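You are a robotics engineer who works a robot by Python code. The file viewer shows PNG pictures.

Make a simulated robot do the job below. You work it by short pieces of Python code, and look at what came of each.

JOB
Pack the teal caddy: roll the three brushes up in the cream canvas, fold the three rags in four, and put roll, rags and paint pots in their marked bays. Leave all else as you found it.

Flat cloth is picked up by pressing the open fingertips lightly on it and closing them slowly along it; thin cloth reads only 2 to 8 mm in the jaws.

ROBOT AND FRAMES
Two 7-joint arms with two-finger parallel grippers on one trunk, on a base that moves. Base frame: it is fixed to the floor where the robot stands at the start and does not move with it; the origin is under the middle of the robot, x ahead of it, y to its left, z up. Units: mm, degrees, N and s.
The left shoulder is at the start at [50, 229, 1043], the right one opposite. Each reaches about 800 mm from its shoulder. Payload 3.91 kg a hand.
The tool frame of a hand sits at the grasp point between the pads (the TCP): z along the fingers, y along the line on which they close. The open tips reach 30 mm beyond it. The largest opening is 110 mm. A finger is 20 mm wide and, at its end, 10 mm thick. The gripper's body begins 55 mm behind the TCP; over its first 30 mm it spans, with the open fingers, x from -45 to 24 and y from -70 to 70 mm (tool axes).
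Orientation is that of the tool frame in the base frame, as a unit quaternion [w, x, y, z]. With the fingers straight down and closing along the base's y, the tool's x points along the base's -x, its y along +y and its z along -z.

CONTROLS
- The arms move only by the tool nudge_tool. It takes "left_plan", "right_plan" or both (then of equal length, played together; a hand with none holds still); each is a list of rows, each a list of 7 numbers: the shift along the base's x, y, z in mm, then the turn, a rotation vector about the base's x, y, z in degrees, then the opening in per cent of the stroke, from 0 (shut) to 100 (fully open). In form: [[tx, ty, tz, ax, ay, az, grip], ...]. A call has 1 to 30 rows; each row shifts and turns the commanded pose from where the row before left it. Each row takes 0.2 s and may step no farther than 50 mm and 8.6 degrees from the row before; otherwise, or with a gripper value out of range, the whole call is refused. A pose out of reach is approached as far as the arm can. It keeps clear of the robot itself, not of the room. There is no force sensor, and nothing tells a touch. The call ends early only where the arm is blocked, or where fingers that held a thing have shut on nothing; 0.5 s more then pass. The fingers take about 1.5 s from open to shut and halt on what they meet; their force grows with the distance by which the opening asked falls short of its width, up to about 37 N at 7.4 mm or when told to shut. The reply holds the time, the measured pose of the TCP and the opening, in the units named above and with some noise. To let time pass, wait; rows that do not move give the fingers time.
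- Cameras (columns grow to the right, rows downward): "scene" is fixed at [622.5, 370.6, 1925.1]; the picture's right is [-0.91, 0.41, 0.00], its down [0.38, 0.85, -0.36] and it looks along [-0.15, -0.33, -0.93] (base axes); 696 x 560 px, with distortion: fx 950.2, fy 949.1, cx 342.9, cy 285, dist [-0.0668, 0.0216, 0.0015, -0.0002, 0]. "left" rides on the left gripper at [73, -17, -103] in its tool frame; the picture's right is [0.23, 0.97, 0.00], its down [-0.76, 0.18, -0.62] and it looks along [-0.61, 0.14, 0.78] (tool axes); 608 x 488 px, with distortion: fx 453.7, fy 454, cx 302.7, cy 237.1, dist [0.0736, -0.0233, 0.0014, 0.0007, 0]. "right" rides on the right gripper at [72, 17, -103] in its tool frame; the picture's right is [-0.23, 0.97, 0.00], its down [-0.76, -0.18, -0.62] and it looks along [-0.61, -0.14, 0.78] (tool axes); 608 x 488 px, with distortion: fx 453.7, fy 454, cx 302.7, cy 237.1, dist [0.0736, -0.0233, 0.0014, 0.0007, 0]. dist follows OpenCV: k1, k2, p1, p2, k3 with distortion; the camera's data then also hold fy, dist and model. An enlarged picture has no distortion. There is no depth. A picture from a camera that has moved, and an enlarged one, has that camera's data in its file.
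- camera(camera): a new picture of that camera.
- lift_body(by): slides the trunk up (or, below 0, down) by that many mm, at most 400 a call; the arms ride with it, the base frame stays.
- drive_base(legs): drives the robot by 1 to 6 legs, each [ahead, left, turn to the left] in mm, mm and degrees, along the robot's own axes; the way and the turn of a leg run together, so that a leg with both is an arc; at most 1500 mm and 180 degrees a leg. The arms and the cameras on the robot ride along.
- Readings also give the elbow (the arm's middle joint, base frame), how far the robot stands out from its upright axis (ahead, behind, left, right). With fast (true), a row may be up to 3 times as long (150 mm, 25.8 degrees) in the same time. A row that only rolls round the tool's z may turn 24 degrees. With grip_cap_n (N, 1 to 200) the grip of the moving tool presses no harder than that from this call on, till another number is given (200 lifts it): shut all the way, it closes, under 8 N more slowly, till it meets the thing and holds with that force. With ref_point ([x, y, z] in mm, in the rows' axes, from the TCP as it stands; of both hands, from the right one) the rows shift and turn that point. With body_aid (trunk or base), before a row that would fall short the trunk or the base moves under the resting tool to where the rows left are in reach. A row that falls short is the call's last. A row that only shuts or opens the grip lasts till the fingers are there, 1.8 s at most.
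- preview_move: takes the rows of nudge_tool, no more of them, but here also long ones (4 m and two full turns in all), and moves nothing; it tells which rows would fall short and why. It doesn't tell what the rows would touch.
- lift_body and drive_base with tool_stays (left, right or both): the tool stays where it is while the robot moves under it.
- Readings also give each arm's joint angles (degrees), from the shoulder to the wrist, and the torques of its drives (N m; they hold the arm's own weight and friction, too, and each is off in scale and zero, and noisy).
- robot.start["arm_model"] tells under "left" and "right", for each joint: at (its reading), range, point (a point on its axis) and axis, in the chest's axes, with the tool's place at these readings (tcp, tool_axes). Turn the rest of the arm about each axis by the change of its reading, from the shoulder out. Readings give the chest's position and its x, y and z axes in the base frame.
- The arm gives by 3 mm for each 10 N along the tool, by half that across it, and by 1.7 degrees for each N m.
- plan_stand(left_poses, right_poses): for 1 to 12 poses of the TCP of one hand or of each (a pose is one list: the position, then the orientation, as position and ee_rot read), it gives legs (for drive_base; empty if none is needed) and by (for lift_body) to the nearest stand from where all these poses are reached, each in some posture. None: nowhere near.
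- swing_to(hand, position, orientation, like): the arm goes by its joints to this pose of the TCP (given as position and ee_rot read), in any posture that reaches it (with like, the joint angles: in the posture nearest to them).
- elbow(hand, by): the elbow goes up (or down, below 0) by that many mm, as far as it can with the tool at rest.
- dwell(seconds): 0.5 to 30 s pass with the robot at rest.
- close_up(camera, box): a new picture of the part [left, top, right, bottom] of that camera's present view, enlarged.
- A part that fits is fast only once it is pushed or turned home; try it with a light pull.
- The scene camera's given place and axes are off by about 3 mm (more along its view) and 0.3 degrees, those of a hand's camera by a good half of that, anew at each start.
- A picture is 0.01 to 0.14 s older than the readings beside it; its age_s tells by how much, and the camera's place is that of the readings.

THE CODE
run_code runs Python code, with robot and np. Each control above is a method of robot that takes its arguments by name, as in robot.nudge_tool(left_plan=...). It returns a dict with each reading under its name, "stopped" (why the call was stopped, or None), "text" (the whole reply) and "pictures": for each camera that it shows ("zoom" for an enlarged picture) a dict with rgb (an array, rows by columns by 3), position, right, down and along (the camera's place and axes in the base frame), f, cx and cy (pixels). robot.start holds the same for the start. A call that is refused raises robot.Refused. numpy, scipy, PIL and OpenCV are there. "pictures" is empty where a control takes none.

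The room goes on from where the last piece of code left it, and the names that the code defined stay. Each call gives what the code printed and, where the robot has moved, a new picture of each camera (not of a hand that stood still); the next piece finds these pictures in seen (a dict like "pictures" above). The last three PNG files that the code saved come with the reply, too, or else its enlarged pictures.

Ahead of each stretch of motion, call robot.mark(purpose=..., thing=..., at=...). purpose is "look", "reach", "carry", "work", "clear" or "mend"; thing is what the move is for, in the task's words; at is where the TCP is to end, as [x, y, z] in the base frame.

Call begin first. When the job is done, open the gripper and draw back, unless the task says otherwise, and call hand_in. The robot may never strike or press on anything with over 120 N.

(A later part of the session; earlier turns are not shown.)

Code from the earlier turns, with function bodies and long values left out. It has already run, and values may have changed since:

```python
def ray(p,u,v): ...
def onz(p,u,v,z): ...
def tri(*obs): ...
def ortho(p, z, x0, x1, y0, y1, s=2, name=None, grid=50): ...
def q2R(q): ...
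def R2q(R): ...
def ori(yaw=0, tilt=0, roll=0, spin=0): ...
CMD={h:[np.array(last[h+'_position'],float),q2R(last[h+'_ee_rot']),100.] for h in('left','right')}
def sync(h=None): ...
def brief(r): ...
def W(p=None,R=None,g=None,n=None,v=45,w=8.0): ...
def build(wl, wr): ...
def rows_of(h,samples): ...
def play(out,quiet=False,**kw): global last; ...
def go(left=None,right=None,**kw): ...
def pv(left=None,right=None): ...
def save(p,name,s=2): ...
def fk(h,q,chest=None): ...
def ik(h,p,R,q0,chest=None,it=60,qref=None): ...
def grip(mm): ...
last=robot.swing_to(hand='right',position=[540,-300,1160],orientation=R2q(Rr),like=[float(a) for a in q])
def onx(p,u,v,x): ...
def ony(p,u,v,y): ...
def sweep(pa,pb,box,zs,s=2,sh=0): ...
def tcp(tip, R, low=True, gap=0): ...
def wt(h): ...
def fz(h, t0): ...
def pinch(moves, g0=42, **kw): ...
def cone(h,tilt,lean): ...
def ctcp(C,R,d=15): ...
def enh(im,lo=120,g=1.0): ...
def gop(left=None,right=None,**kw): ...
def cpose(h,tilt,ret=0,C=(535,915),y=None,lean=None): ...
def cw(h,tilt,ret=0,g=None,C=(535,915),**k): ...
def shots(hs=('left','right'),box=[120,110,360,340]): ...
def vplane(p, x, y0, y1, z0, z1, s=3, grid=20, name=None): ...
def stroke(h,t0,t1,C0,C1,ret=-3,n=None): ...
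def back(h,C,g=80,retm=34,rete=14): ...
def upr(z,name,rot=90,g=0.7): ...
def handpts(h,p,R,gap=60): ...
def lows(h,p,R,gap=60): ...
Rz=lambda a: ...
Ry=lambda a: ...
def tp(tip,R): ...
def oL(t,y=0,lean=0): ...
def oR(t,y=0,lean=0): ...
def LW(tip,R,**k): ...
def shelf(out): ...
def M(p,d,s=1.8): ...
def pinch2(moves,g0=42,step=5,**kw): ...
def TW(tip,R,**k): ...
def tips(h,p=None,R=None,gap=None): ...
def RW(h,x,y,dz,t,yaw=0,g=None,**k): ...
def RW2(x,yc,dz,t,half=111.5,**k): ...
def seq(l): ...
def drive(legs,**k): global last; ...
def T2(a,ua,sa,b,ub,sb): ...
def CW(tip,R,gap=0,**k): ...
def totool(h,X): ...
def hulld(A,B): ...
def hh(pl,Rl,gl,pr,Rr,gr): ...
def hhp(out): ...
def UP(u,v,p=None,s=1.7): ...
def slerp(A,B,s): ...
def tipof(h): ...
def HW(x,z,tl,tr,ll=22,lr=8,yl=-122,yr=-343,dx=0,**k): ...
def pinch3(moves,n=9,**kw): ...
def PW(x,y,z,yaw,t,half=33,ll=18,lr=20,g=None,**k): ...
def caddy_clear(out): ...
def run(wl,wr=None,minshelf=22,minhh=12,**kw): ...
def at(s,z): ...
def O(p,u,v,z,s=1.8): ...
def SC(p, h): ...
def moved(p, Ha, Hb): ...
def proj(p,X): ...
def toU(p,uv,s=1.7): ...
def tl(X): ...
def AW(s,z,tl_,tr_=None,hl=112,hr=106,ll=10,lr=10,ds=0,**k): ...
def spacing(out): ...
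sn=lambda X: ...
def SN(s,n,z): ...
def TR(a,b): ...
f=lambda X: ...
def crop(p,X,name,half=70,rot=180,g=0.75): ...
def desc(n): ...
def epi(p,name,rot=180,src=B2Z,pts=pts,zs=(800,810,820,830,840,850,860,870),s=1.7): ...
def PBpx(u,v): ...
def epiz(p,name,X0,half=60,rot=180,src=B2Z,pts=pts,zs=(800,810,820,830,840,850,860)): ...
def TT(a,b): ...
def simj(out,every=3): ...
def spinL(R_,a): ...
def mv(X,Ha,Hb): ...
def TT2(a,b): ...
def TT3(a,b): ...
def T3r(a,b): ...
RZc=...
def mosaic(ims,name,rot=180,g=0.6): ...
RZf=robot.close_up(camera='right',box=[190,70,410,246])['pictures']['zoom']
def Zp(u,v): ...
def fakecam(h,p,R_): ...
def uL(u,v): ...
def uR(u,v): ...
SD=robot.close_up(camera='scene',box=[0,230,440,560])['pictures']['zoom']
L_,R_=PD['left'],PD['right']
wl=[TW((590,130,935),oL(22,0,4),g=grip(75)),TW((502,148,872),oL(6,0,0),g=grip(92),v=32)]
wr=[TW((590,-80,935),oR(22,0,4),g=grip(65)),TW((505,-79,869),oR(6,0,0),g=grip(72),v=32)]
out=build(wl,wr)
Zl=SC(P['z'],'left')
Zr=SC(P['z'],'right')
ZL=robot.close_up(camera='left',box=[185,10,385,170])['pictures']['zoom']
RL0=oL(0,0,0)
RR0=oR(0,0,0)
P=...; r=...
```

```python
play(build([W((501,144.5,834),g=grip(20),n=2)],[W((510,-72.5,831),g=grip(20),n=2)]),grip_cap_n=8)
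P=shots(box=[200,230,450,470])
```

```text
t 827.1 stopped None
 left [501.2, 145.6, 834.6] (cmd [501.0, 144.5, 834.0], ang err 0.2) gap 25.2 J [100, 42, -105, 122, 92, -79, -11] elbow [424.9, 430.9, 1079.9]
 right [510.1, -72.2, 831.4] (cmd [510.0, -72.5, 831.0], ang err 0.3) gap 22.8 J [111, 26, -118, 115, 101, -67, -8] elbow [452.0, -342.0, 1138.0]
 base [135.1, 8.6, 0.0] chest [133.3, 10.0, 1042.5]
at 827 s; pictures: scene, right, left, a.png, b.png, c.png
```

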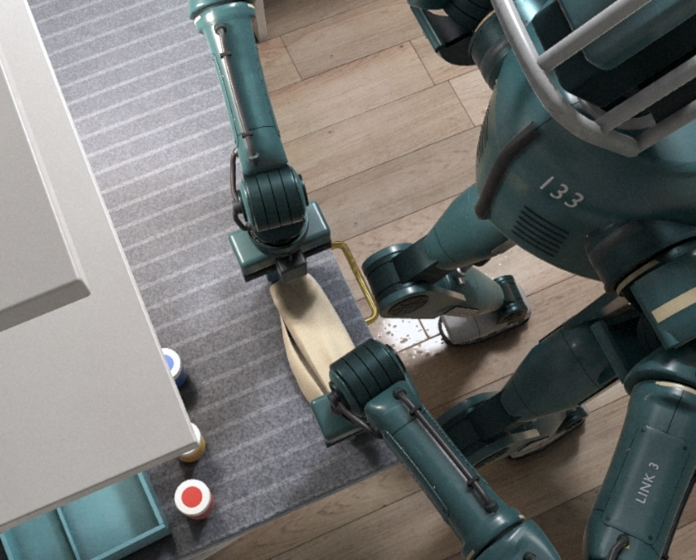

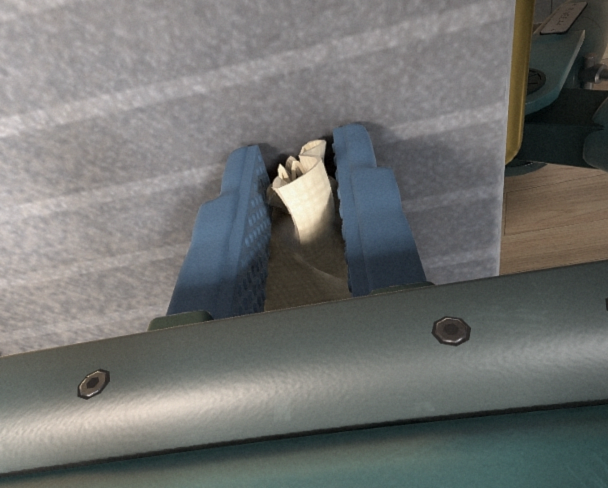

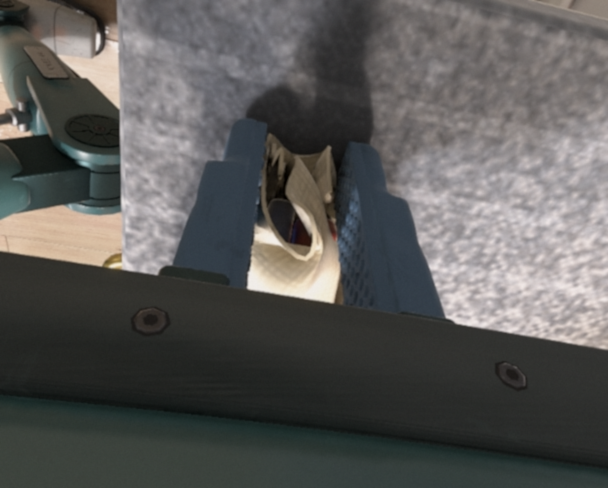

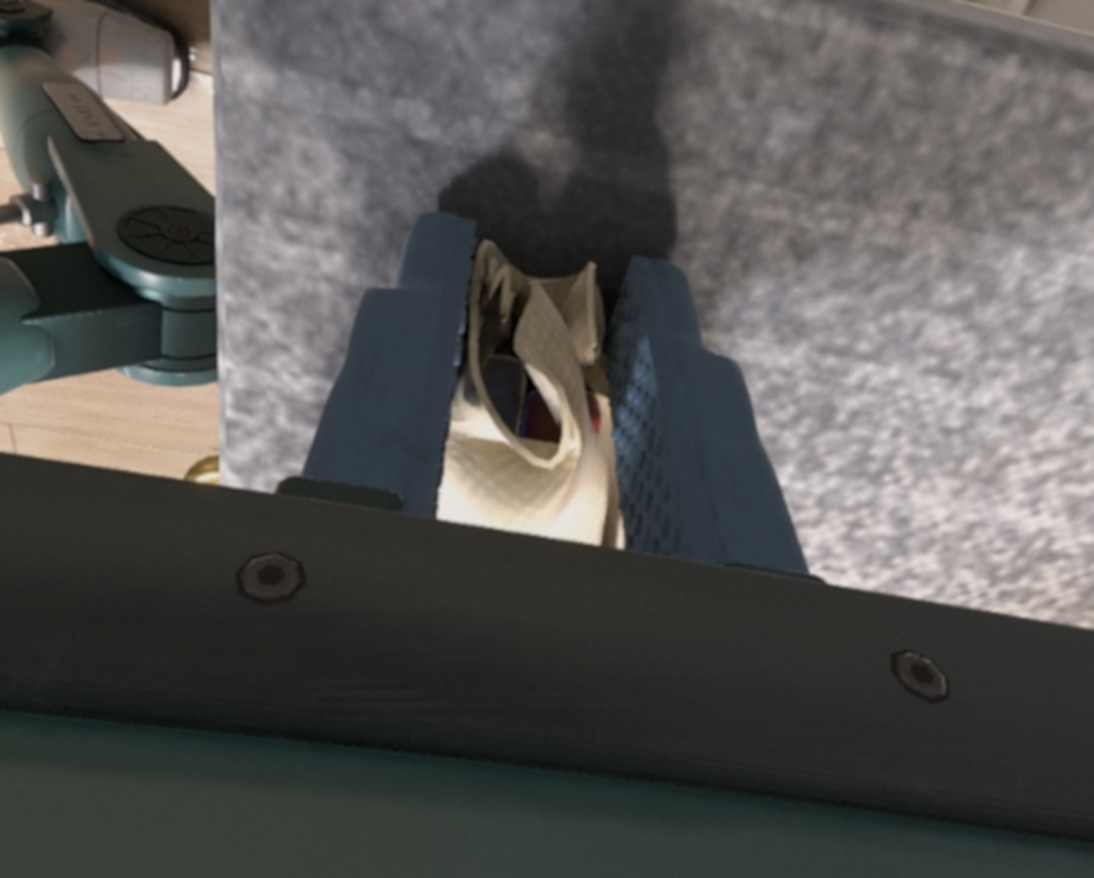

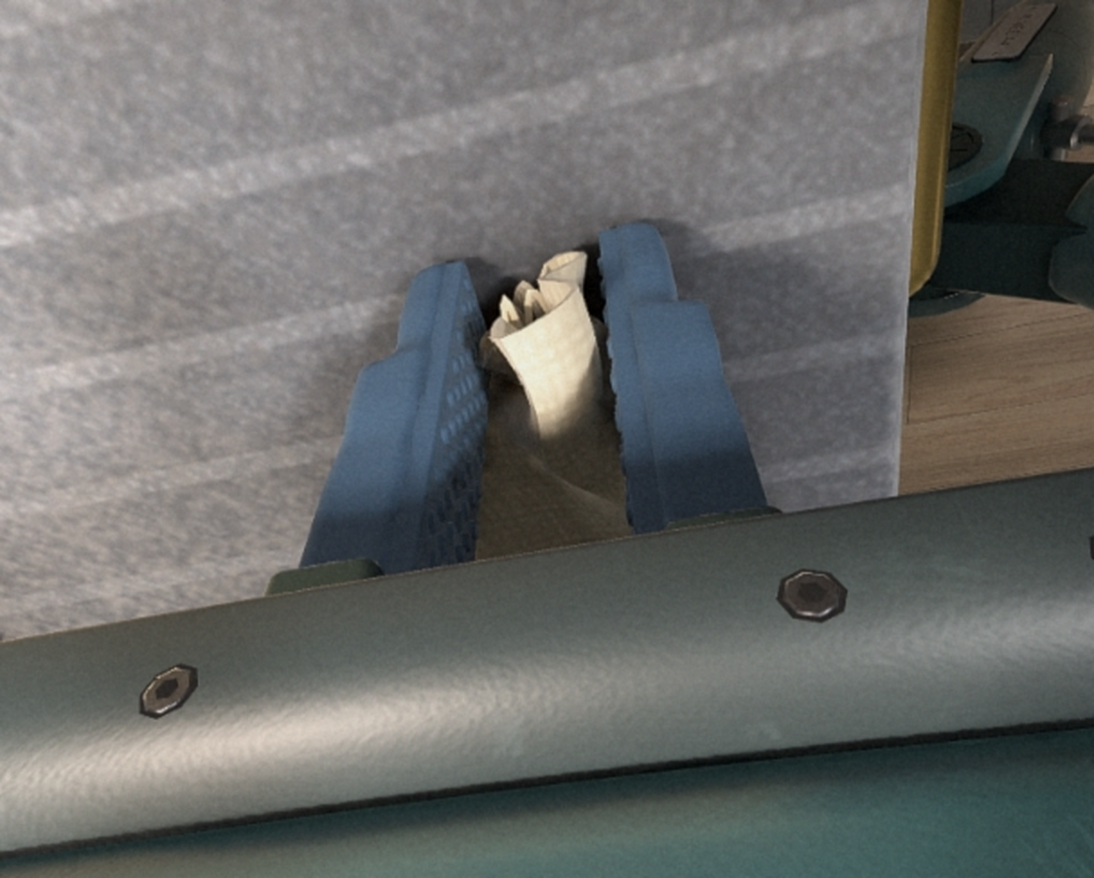

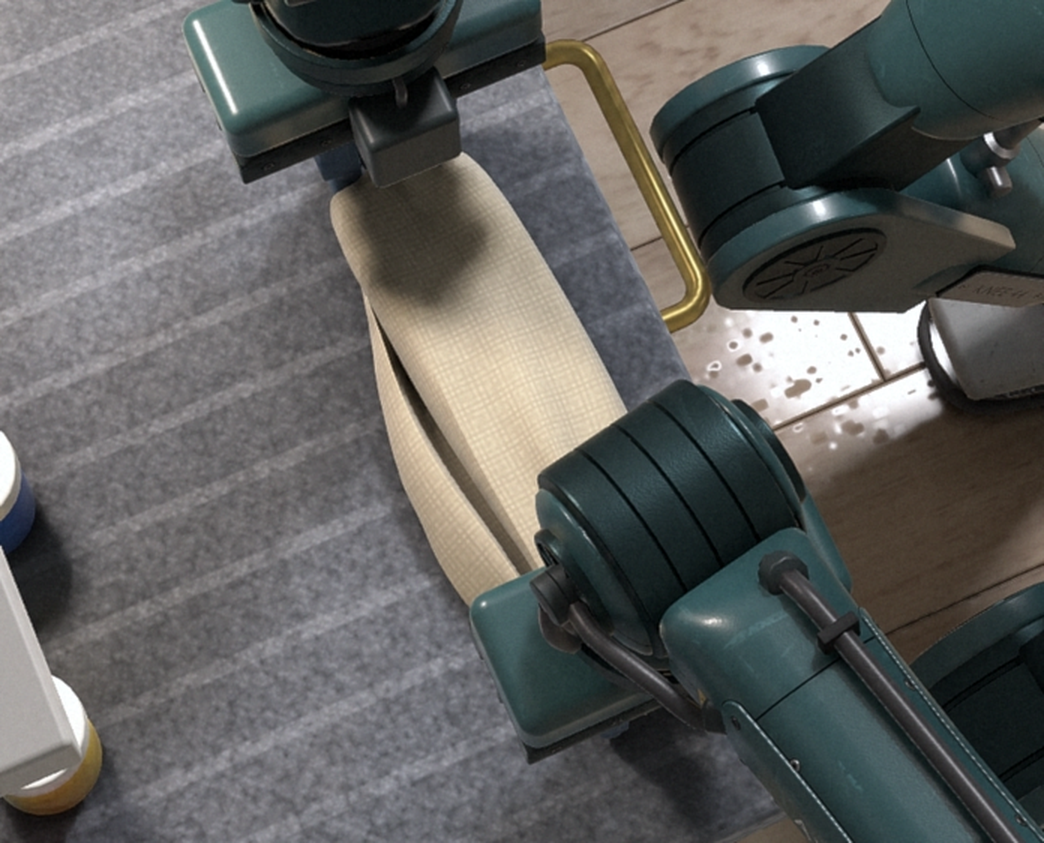

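```python
ZL=robot.close_up(camera='left',box=[220,125,380,285])['pictures']['zoom'];upr(ZL,'a.png',180,0.5)
ZR=robot.close_up(camera='right',box=[220,115,380,275])['pictures']['zoom'];upr(ZR,'b.png',180,0.5)
r=robot.preview_move(left_plan=[[0,0,0,0,0,0,grip(20)]]);print({k:v for k,v in robot.camera(camera='left').items() if 'gap' in k or k=='t'})
```

```text
{}
at 827 s; pictures: scene, a.png, b.png
```

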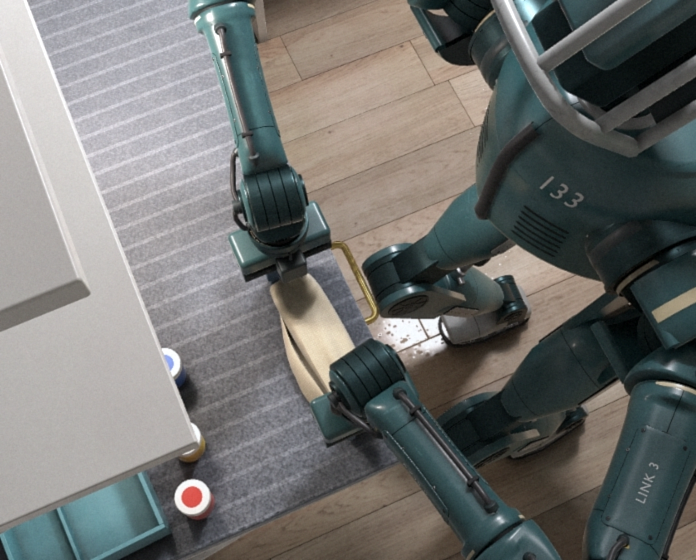

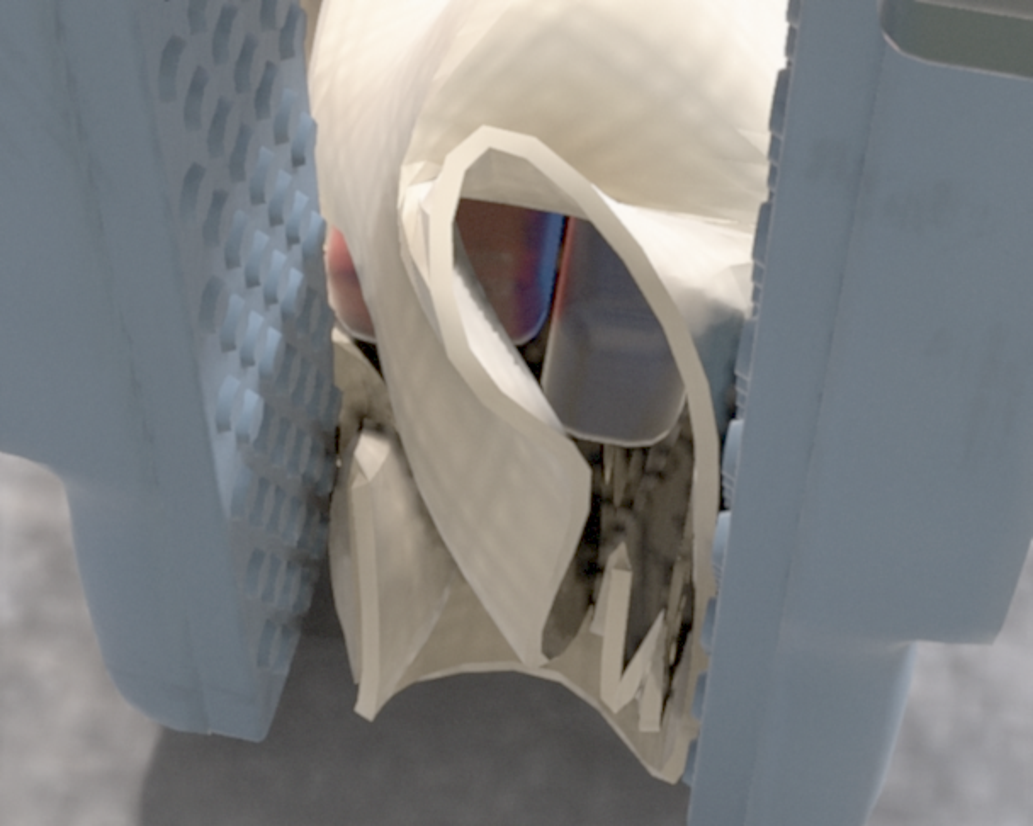

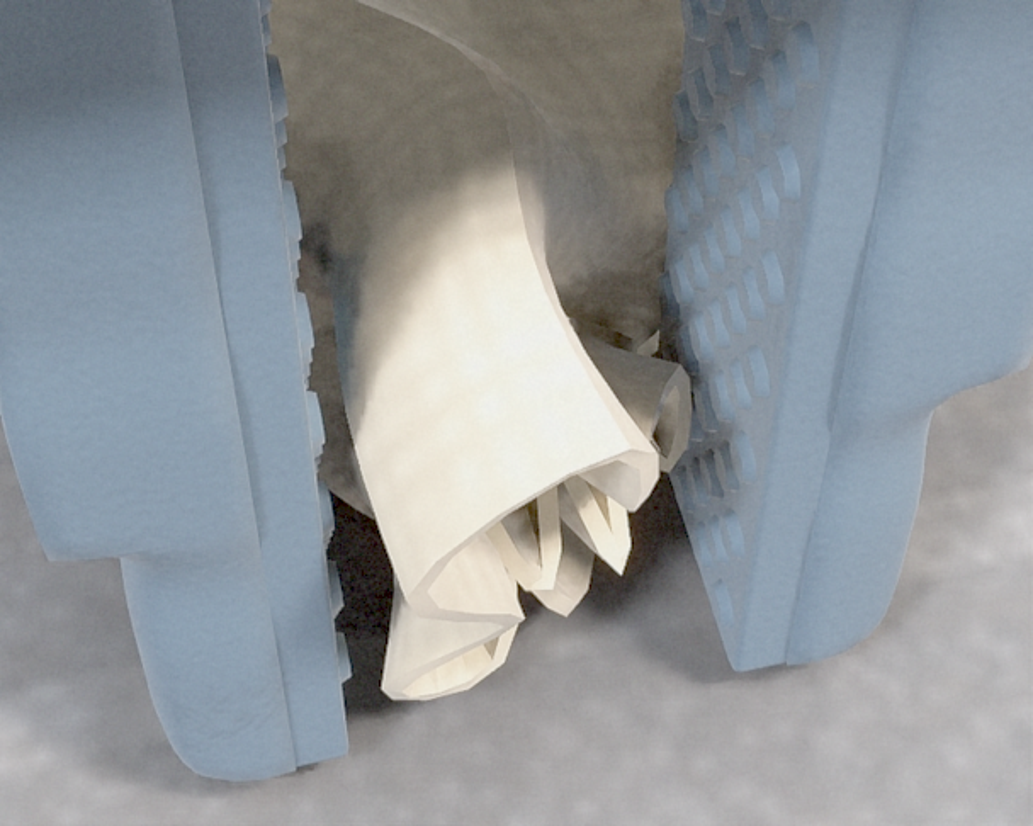

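```python
play(build([W((501,147,834),g=grip(19),n=1),W(g=0,n=1),W(n=1)],[W((510,-71,831),g=grip(19),n=1),W(g=0,n=1),W(n=1)]),grip_cap_n=8)
ZL=robot.close_up(camera='left',box=[220,125,380,285])['pictures']['zoom'];upr(ZL,'a.png',180,0.5)
ZR=robot.close_up(camera='right',box=[220,115,380,275])['pictures']['zoom'];upr(ZR,'b.png',180,0.5)
SZ=robot.close_up(camera='scene',box=[200,230,450,470])['pictures']['zoom'];save(SZ,'c.png',1.5)
```

```text
t 828.5 stopped None
 left [500.8, 148.0, 834.8] (cmd [501.0, 147.0, 834.0], ang err 0.2) gap 13.9 J [100, 42, -105, 122, 92, -79, -11] elbow [423.0, 433.0, 1079.9]
 right [509.8, -71.4, 831.5] (cmd [510.0, -71.0, 831.0], ang err 0.3) gap 11.6 J [111, 27, -118, 116, 101, -66, -8] elbow [452.0, -343.1, 1137.1]
 base [135.1, 8.6, 0.0] chest [133.3, 9.9, 1042.5]
at 829 s; pictures: scene, right, left, a.png, b.png, c.png
```

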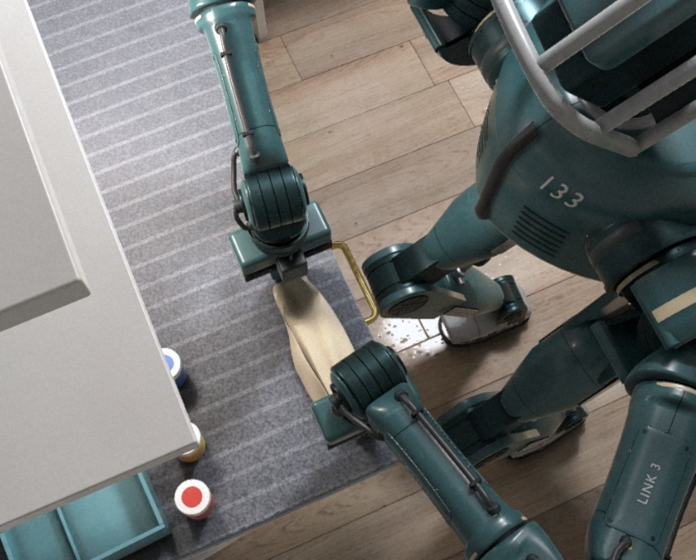

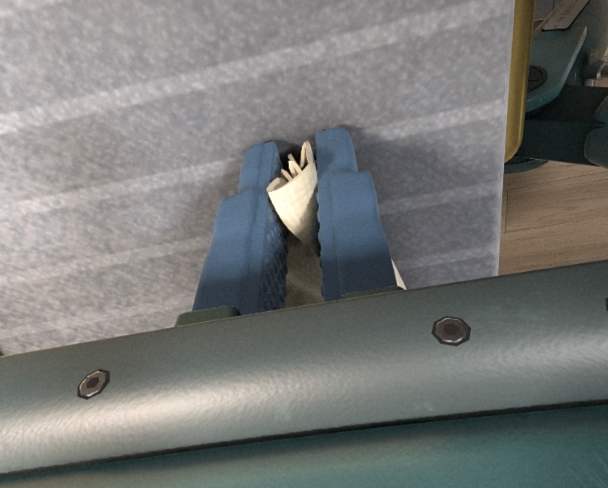

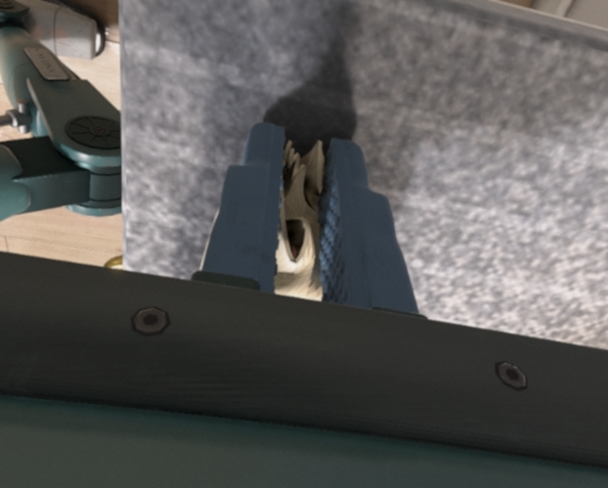

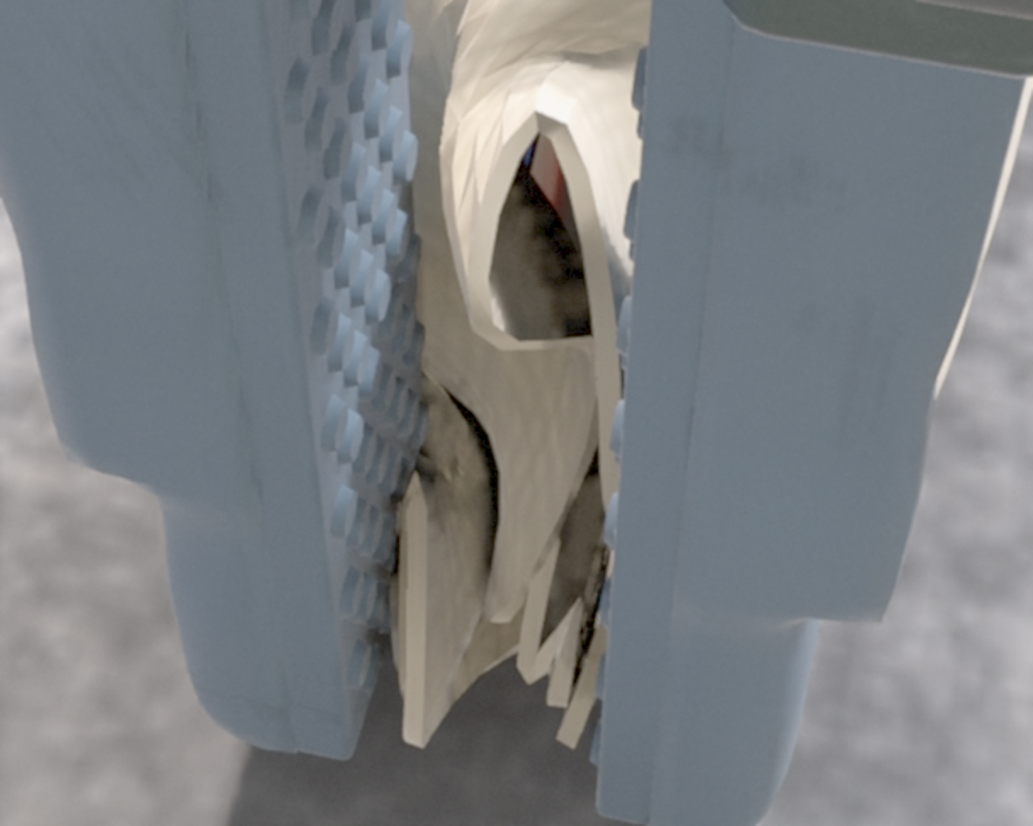

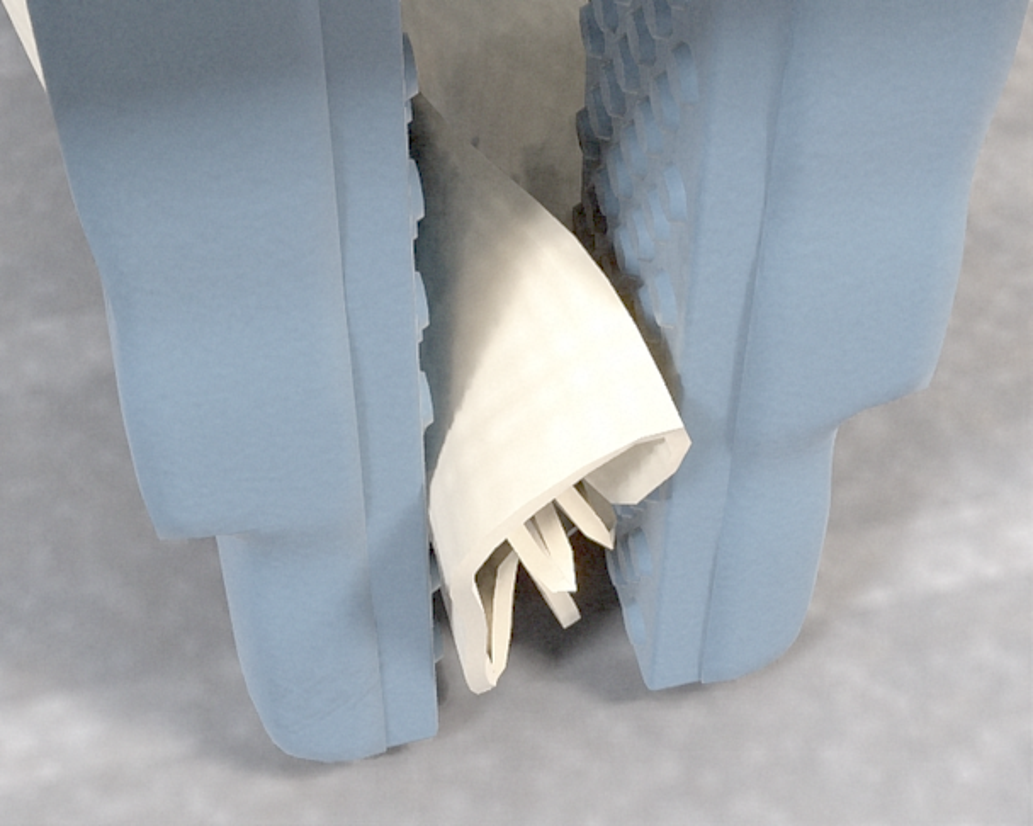

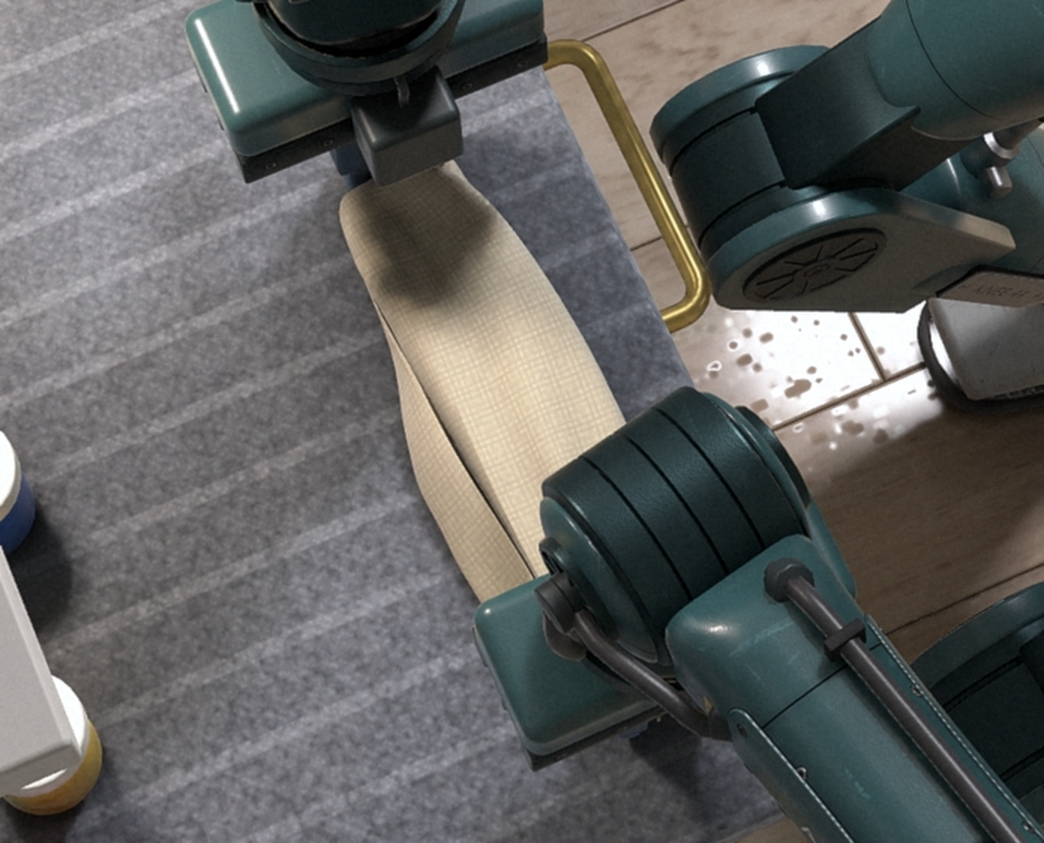

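```python
def RP(x,y,dz,t,yaw=2.4,half=109.1,g=None,**k):
    d=Rz(yaw).apply([0,1,0]);o=[]
    for h,s,z0,f in(('left',1,822,oL),('right',-1,819,oR)):
        R_=f(t,yaw-2.4,0);o.append(W(np.array([x,y,z0+dz])+s*half*d-12*R_.apply([0,0,1]),R_,g,**k))
    return tuple(o)
print([w['p'].round(1) for w in RP(505.5,38,0,0)])
robot.mark(purpose='carry',thing='brush roll',at=[803,118,850])
r=run(*seq([RP(505.5,38,5,0,n=2),RP(507,38,40,1,n=3),RP(540,33,85,4,v=25)]),grip_cap_n=10)
if r: P=shots(box=[170,210,450,470])
```

```text
[array([500.9, 147. , 834. ]), array([510.1, -71. , 831. ])]
8 rows; every row is in reach
t 830.6 stopped None
 left [534.5, 143.3, 919.8] (cmd [534.6, 142.0, 919.0], ang err 0.5) gap 8.2 J [109, 41, -99, 116, 101, -86, -16] elbow [419.9, 426.1, 1118.8]
 right [543.9, -76.5, 916.3] (cmd [543.7, -76.0, 916.0], ang err 0.3) gap 9.5 J [119, 29, -112, 110, 108, -75, -15] elbow [432.0, -352.1, 1172.0]
 base [135.1, 8.6, 0.0] chest [133.4, 10.0, 1041.7]
at 831 s; pictures: scene, right, left, a.png, b.png, c.png
```

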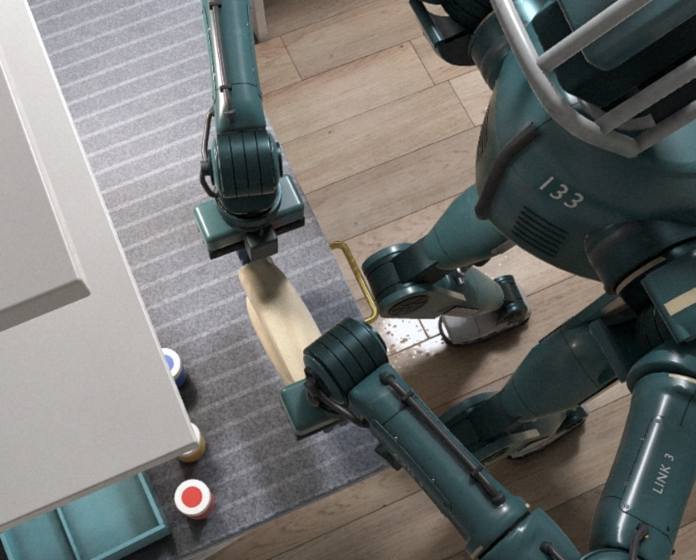

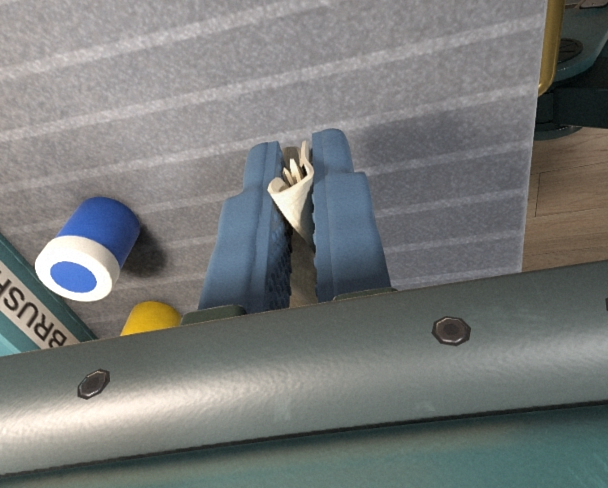

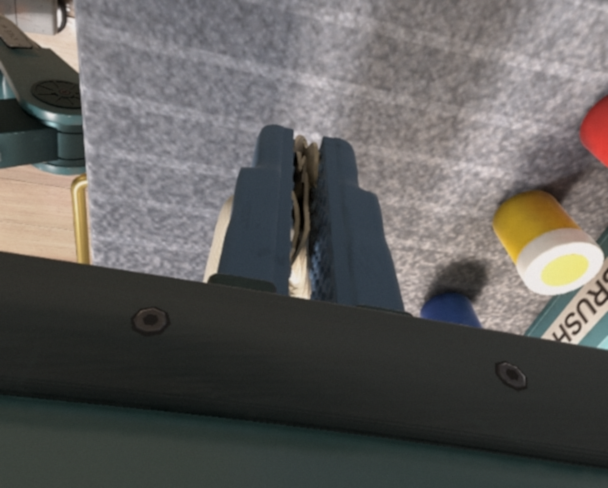

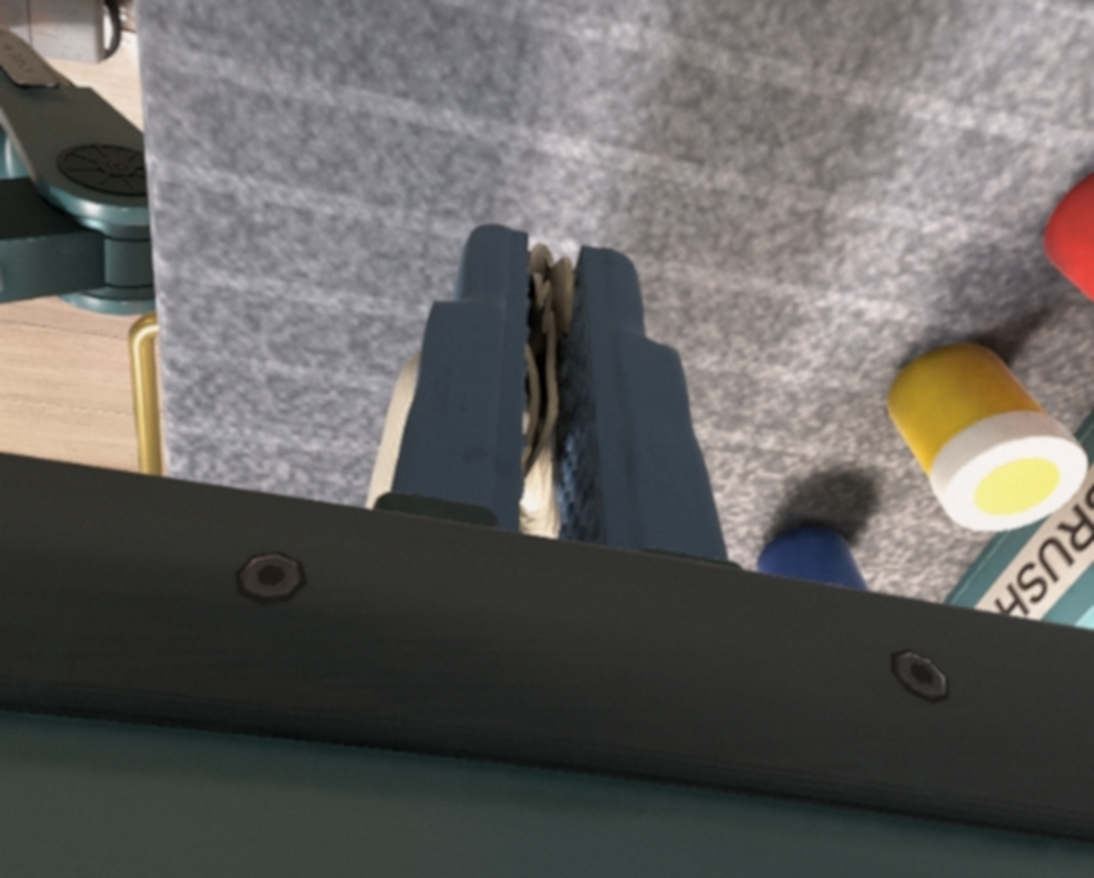

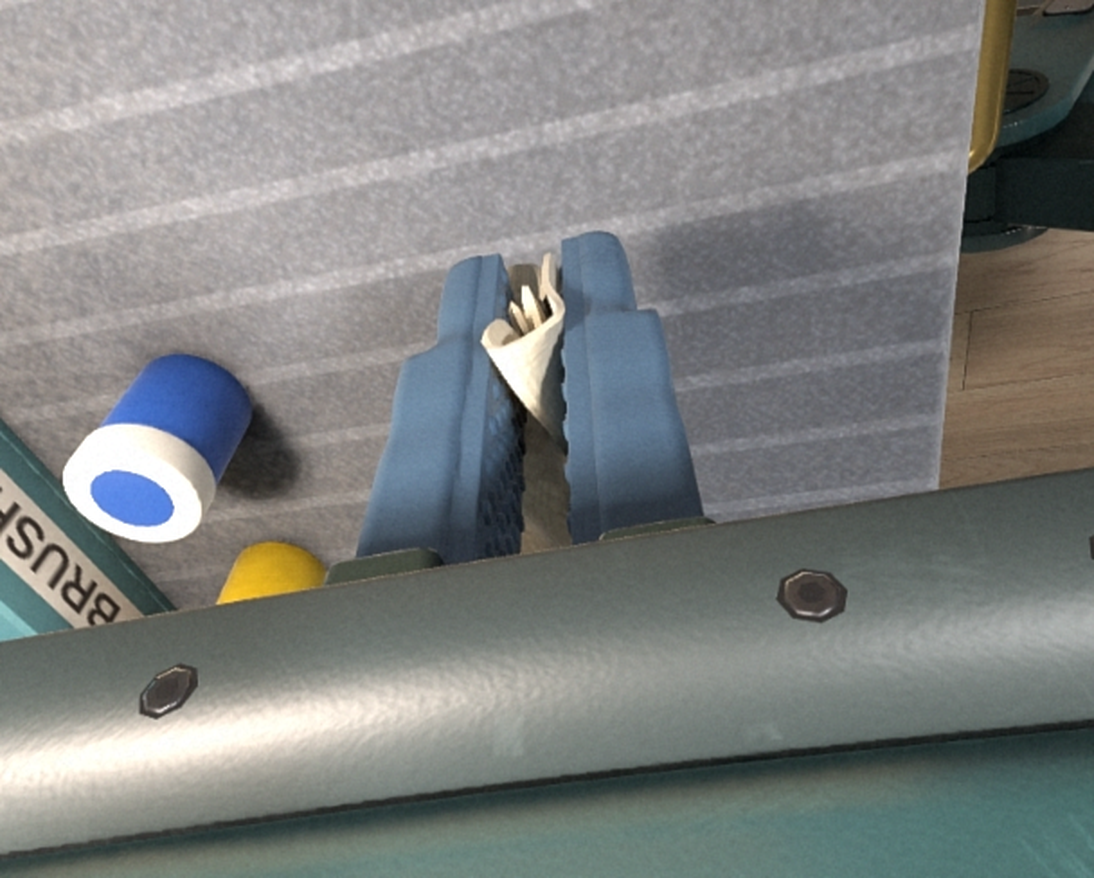

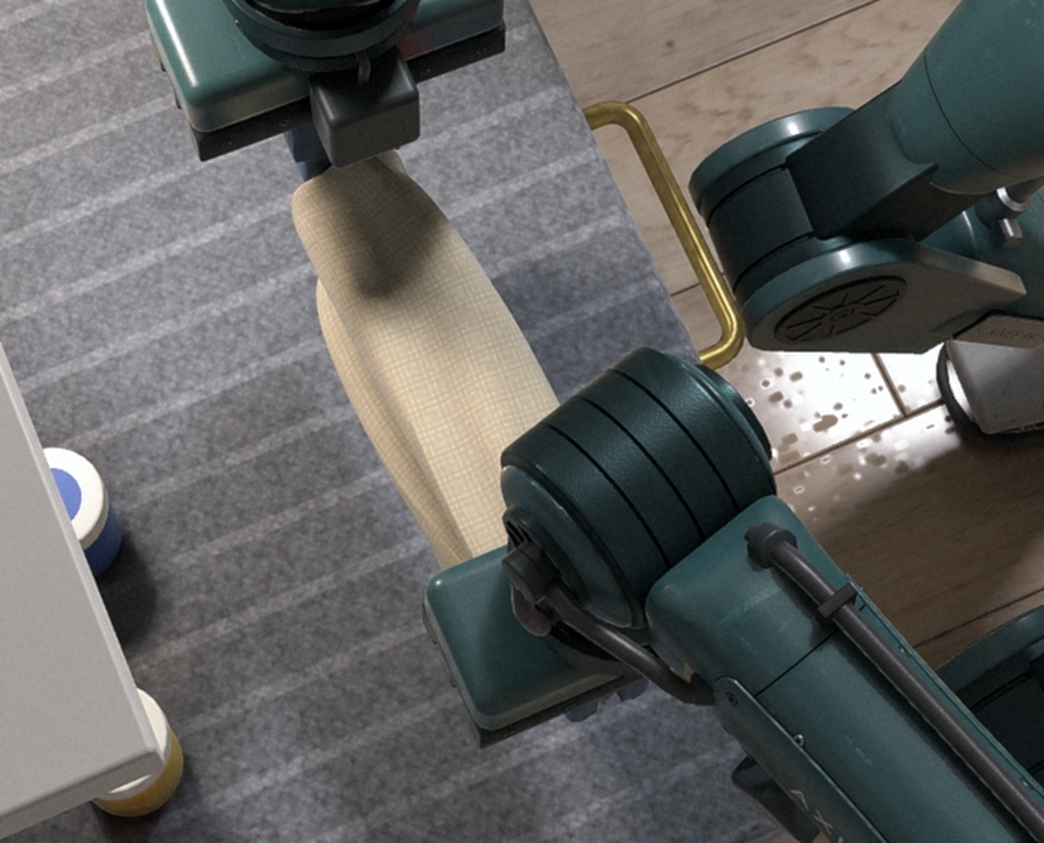

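```python
carry=[RP(620,24,102,9,2.8,v=30),RP(760,11,102,17,3.4,v=30),RP(806,9,94,19,3.4,v=22),RP(814,9,68,18,3.4,v=14)]
down=[RP(814,9,18,16,3.4,v=12)]
o2=build(*seq(carry+down));simj(o2,5);caddy_clear(o2);shelf(o2);pv(o2)
for h in o2:
    q=handpts(h,*o2[h][-1][:2],40);print(h,{k:v[v[:,2].argmin()].round().tolist() for k,v in q.items()})
r=run(*seq(carry))
if r: P=shots(box=[0,380,220,560])
```

```text
left 4 [107, 29, -99, 89, 94, -83, -30] 0.0 elbow [ 453.  372. 1119.]
left 9 [102, 15, -100, 57, 91, -77, -47] 0.0 elbow [ 482.  300. 1101.]
left 14 [96, 10, -100, 46, 90, -74, -52] 0.1 elbow [ 491.  273. 1071.]
left 17 [93, 9, -101, 44, 90, -72, -53] 0.1 elbow [ 492.  268. 1055.]
right 4 [115, 23, -112, 84, 104, -74, -34] 0.0 elbow [ 453. -323. 1156.]
right 9 [106, 12, -111, 52, 102, -71, -53] 0.0 elbow [ 481. -263. 1119.]
right 14 [99, 6, -111, 38, 103, -70, -59] 0.1 elbow [ 491. -233. 1081.]
right 17 [95, 5, -112, 36, 103, -68, -61] 0.1 elbow [ 493. -226. 1064.]
left caddy clearance (25, 'fing', 0, 17)
right caddy clearance (25, 'fing', 0, 17)
left shelf clearance 59
right shelf clearance 62
18 rows; every row is in reach
left {'body': [722.0, 94.0, 885.0], 'cam': [743.0, 170.0, 934.0], 'fing': [786.0, 108.0, 815.0], 'wrist': [715.0, 116.0, 982.0]}
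right {'body': [734.0, -79.0, 882.0], 'cam': [758.0, -154.0, 931.0], 'fing': [798.0, -90.0, 812.0], 'wrist': [728.0, -102.0, 979.0]}
13 rows; every row is in reach
t 833.8 stopped None
 left [803.4, 118.6, 901.6] (cmd [803.8, 117.8, 901.4], ang err 0.2) gap 7.8 J [98, 11, -99, 47, 90, -76, -52] elbow [490.0, 276.0, 1080.1]
 right [816.7, -100.3, 898.3] (cmd [816.8, -100.0, 898.4], ang err 0.2) gap 6.5 J [100, 7, -109, 40, 101, -71, -59] elbow [489.1, -236.9, 1089.9]
 base [135.1, 8.6, 0.0] chest [133.4, 9.9, 1042.5]
at 835 s; pictures: scene, right, left, a.png, b.png, c.png
```

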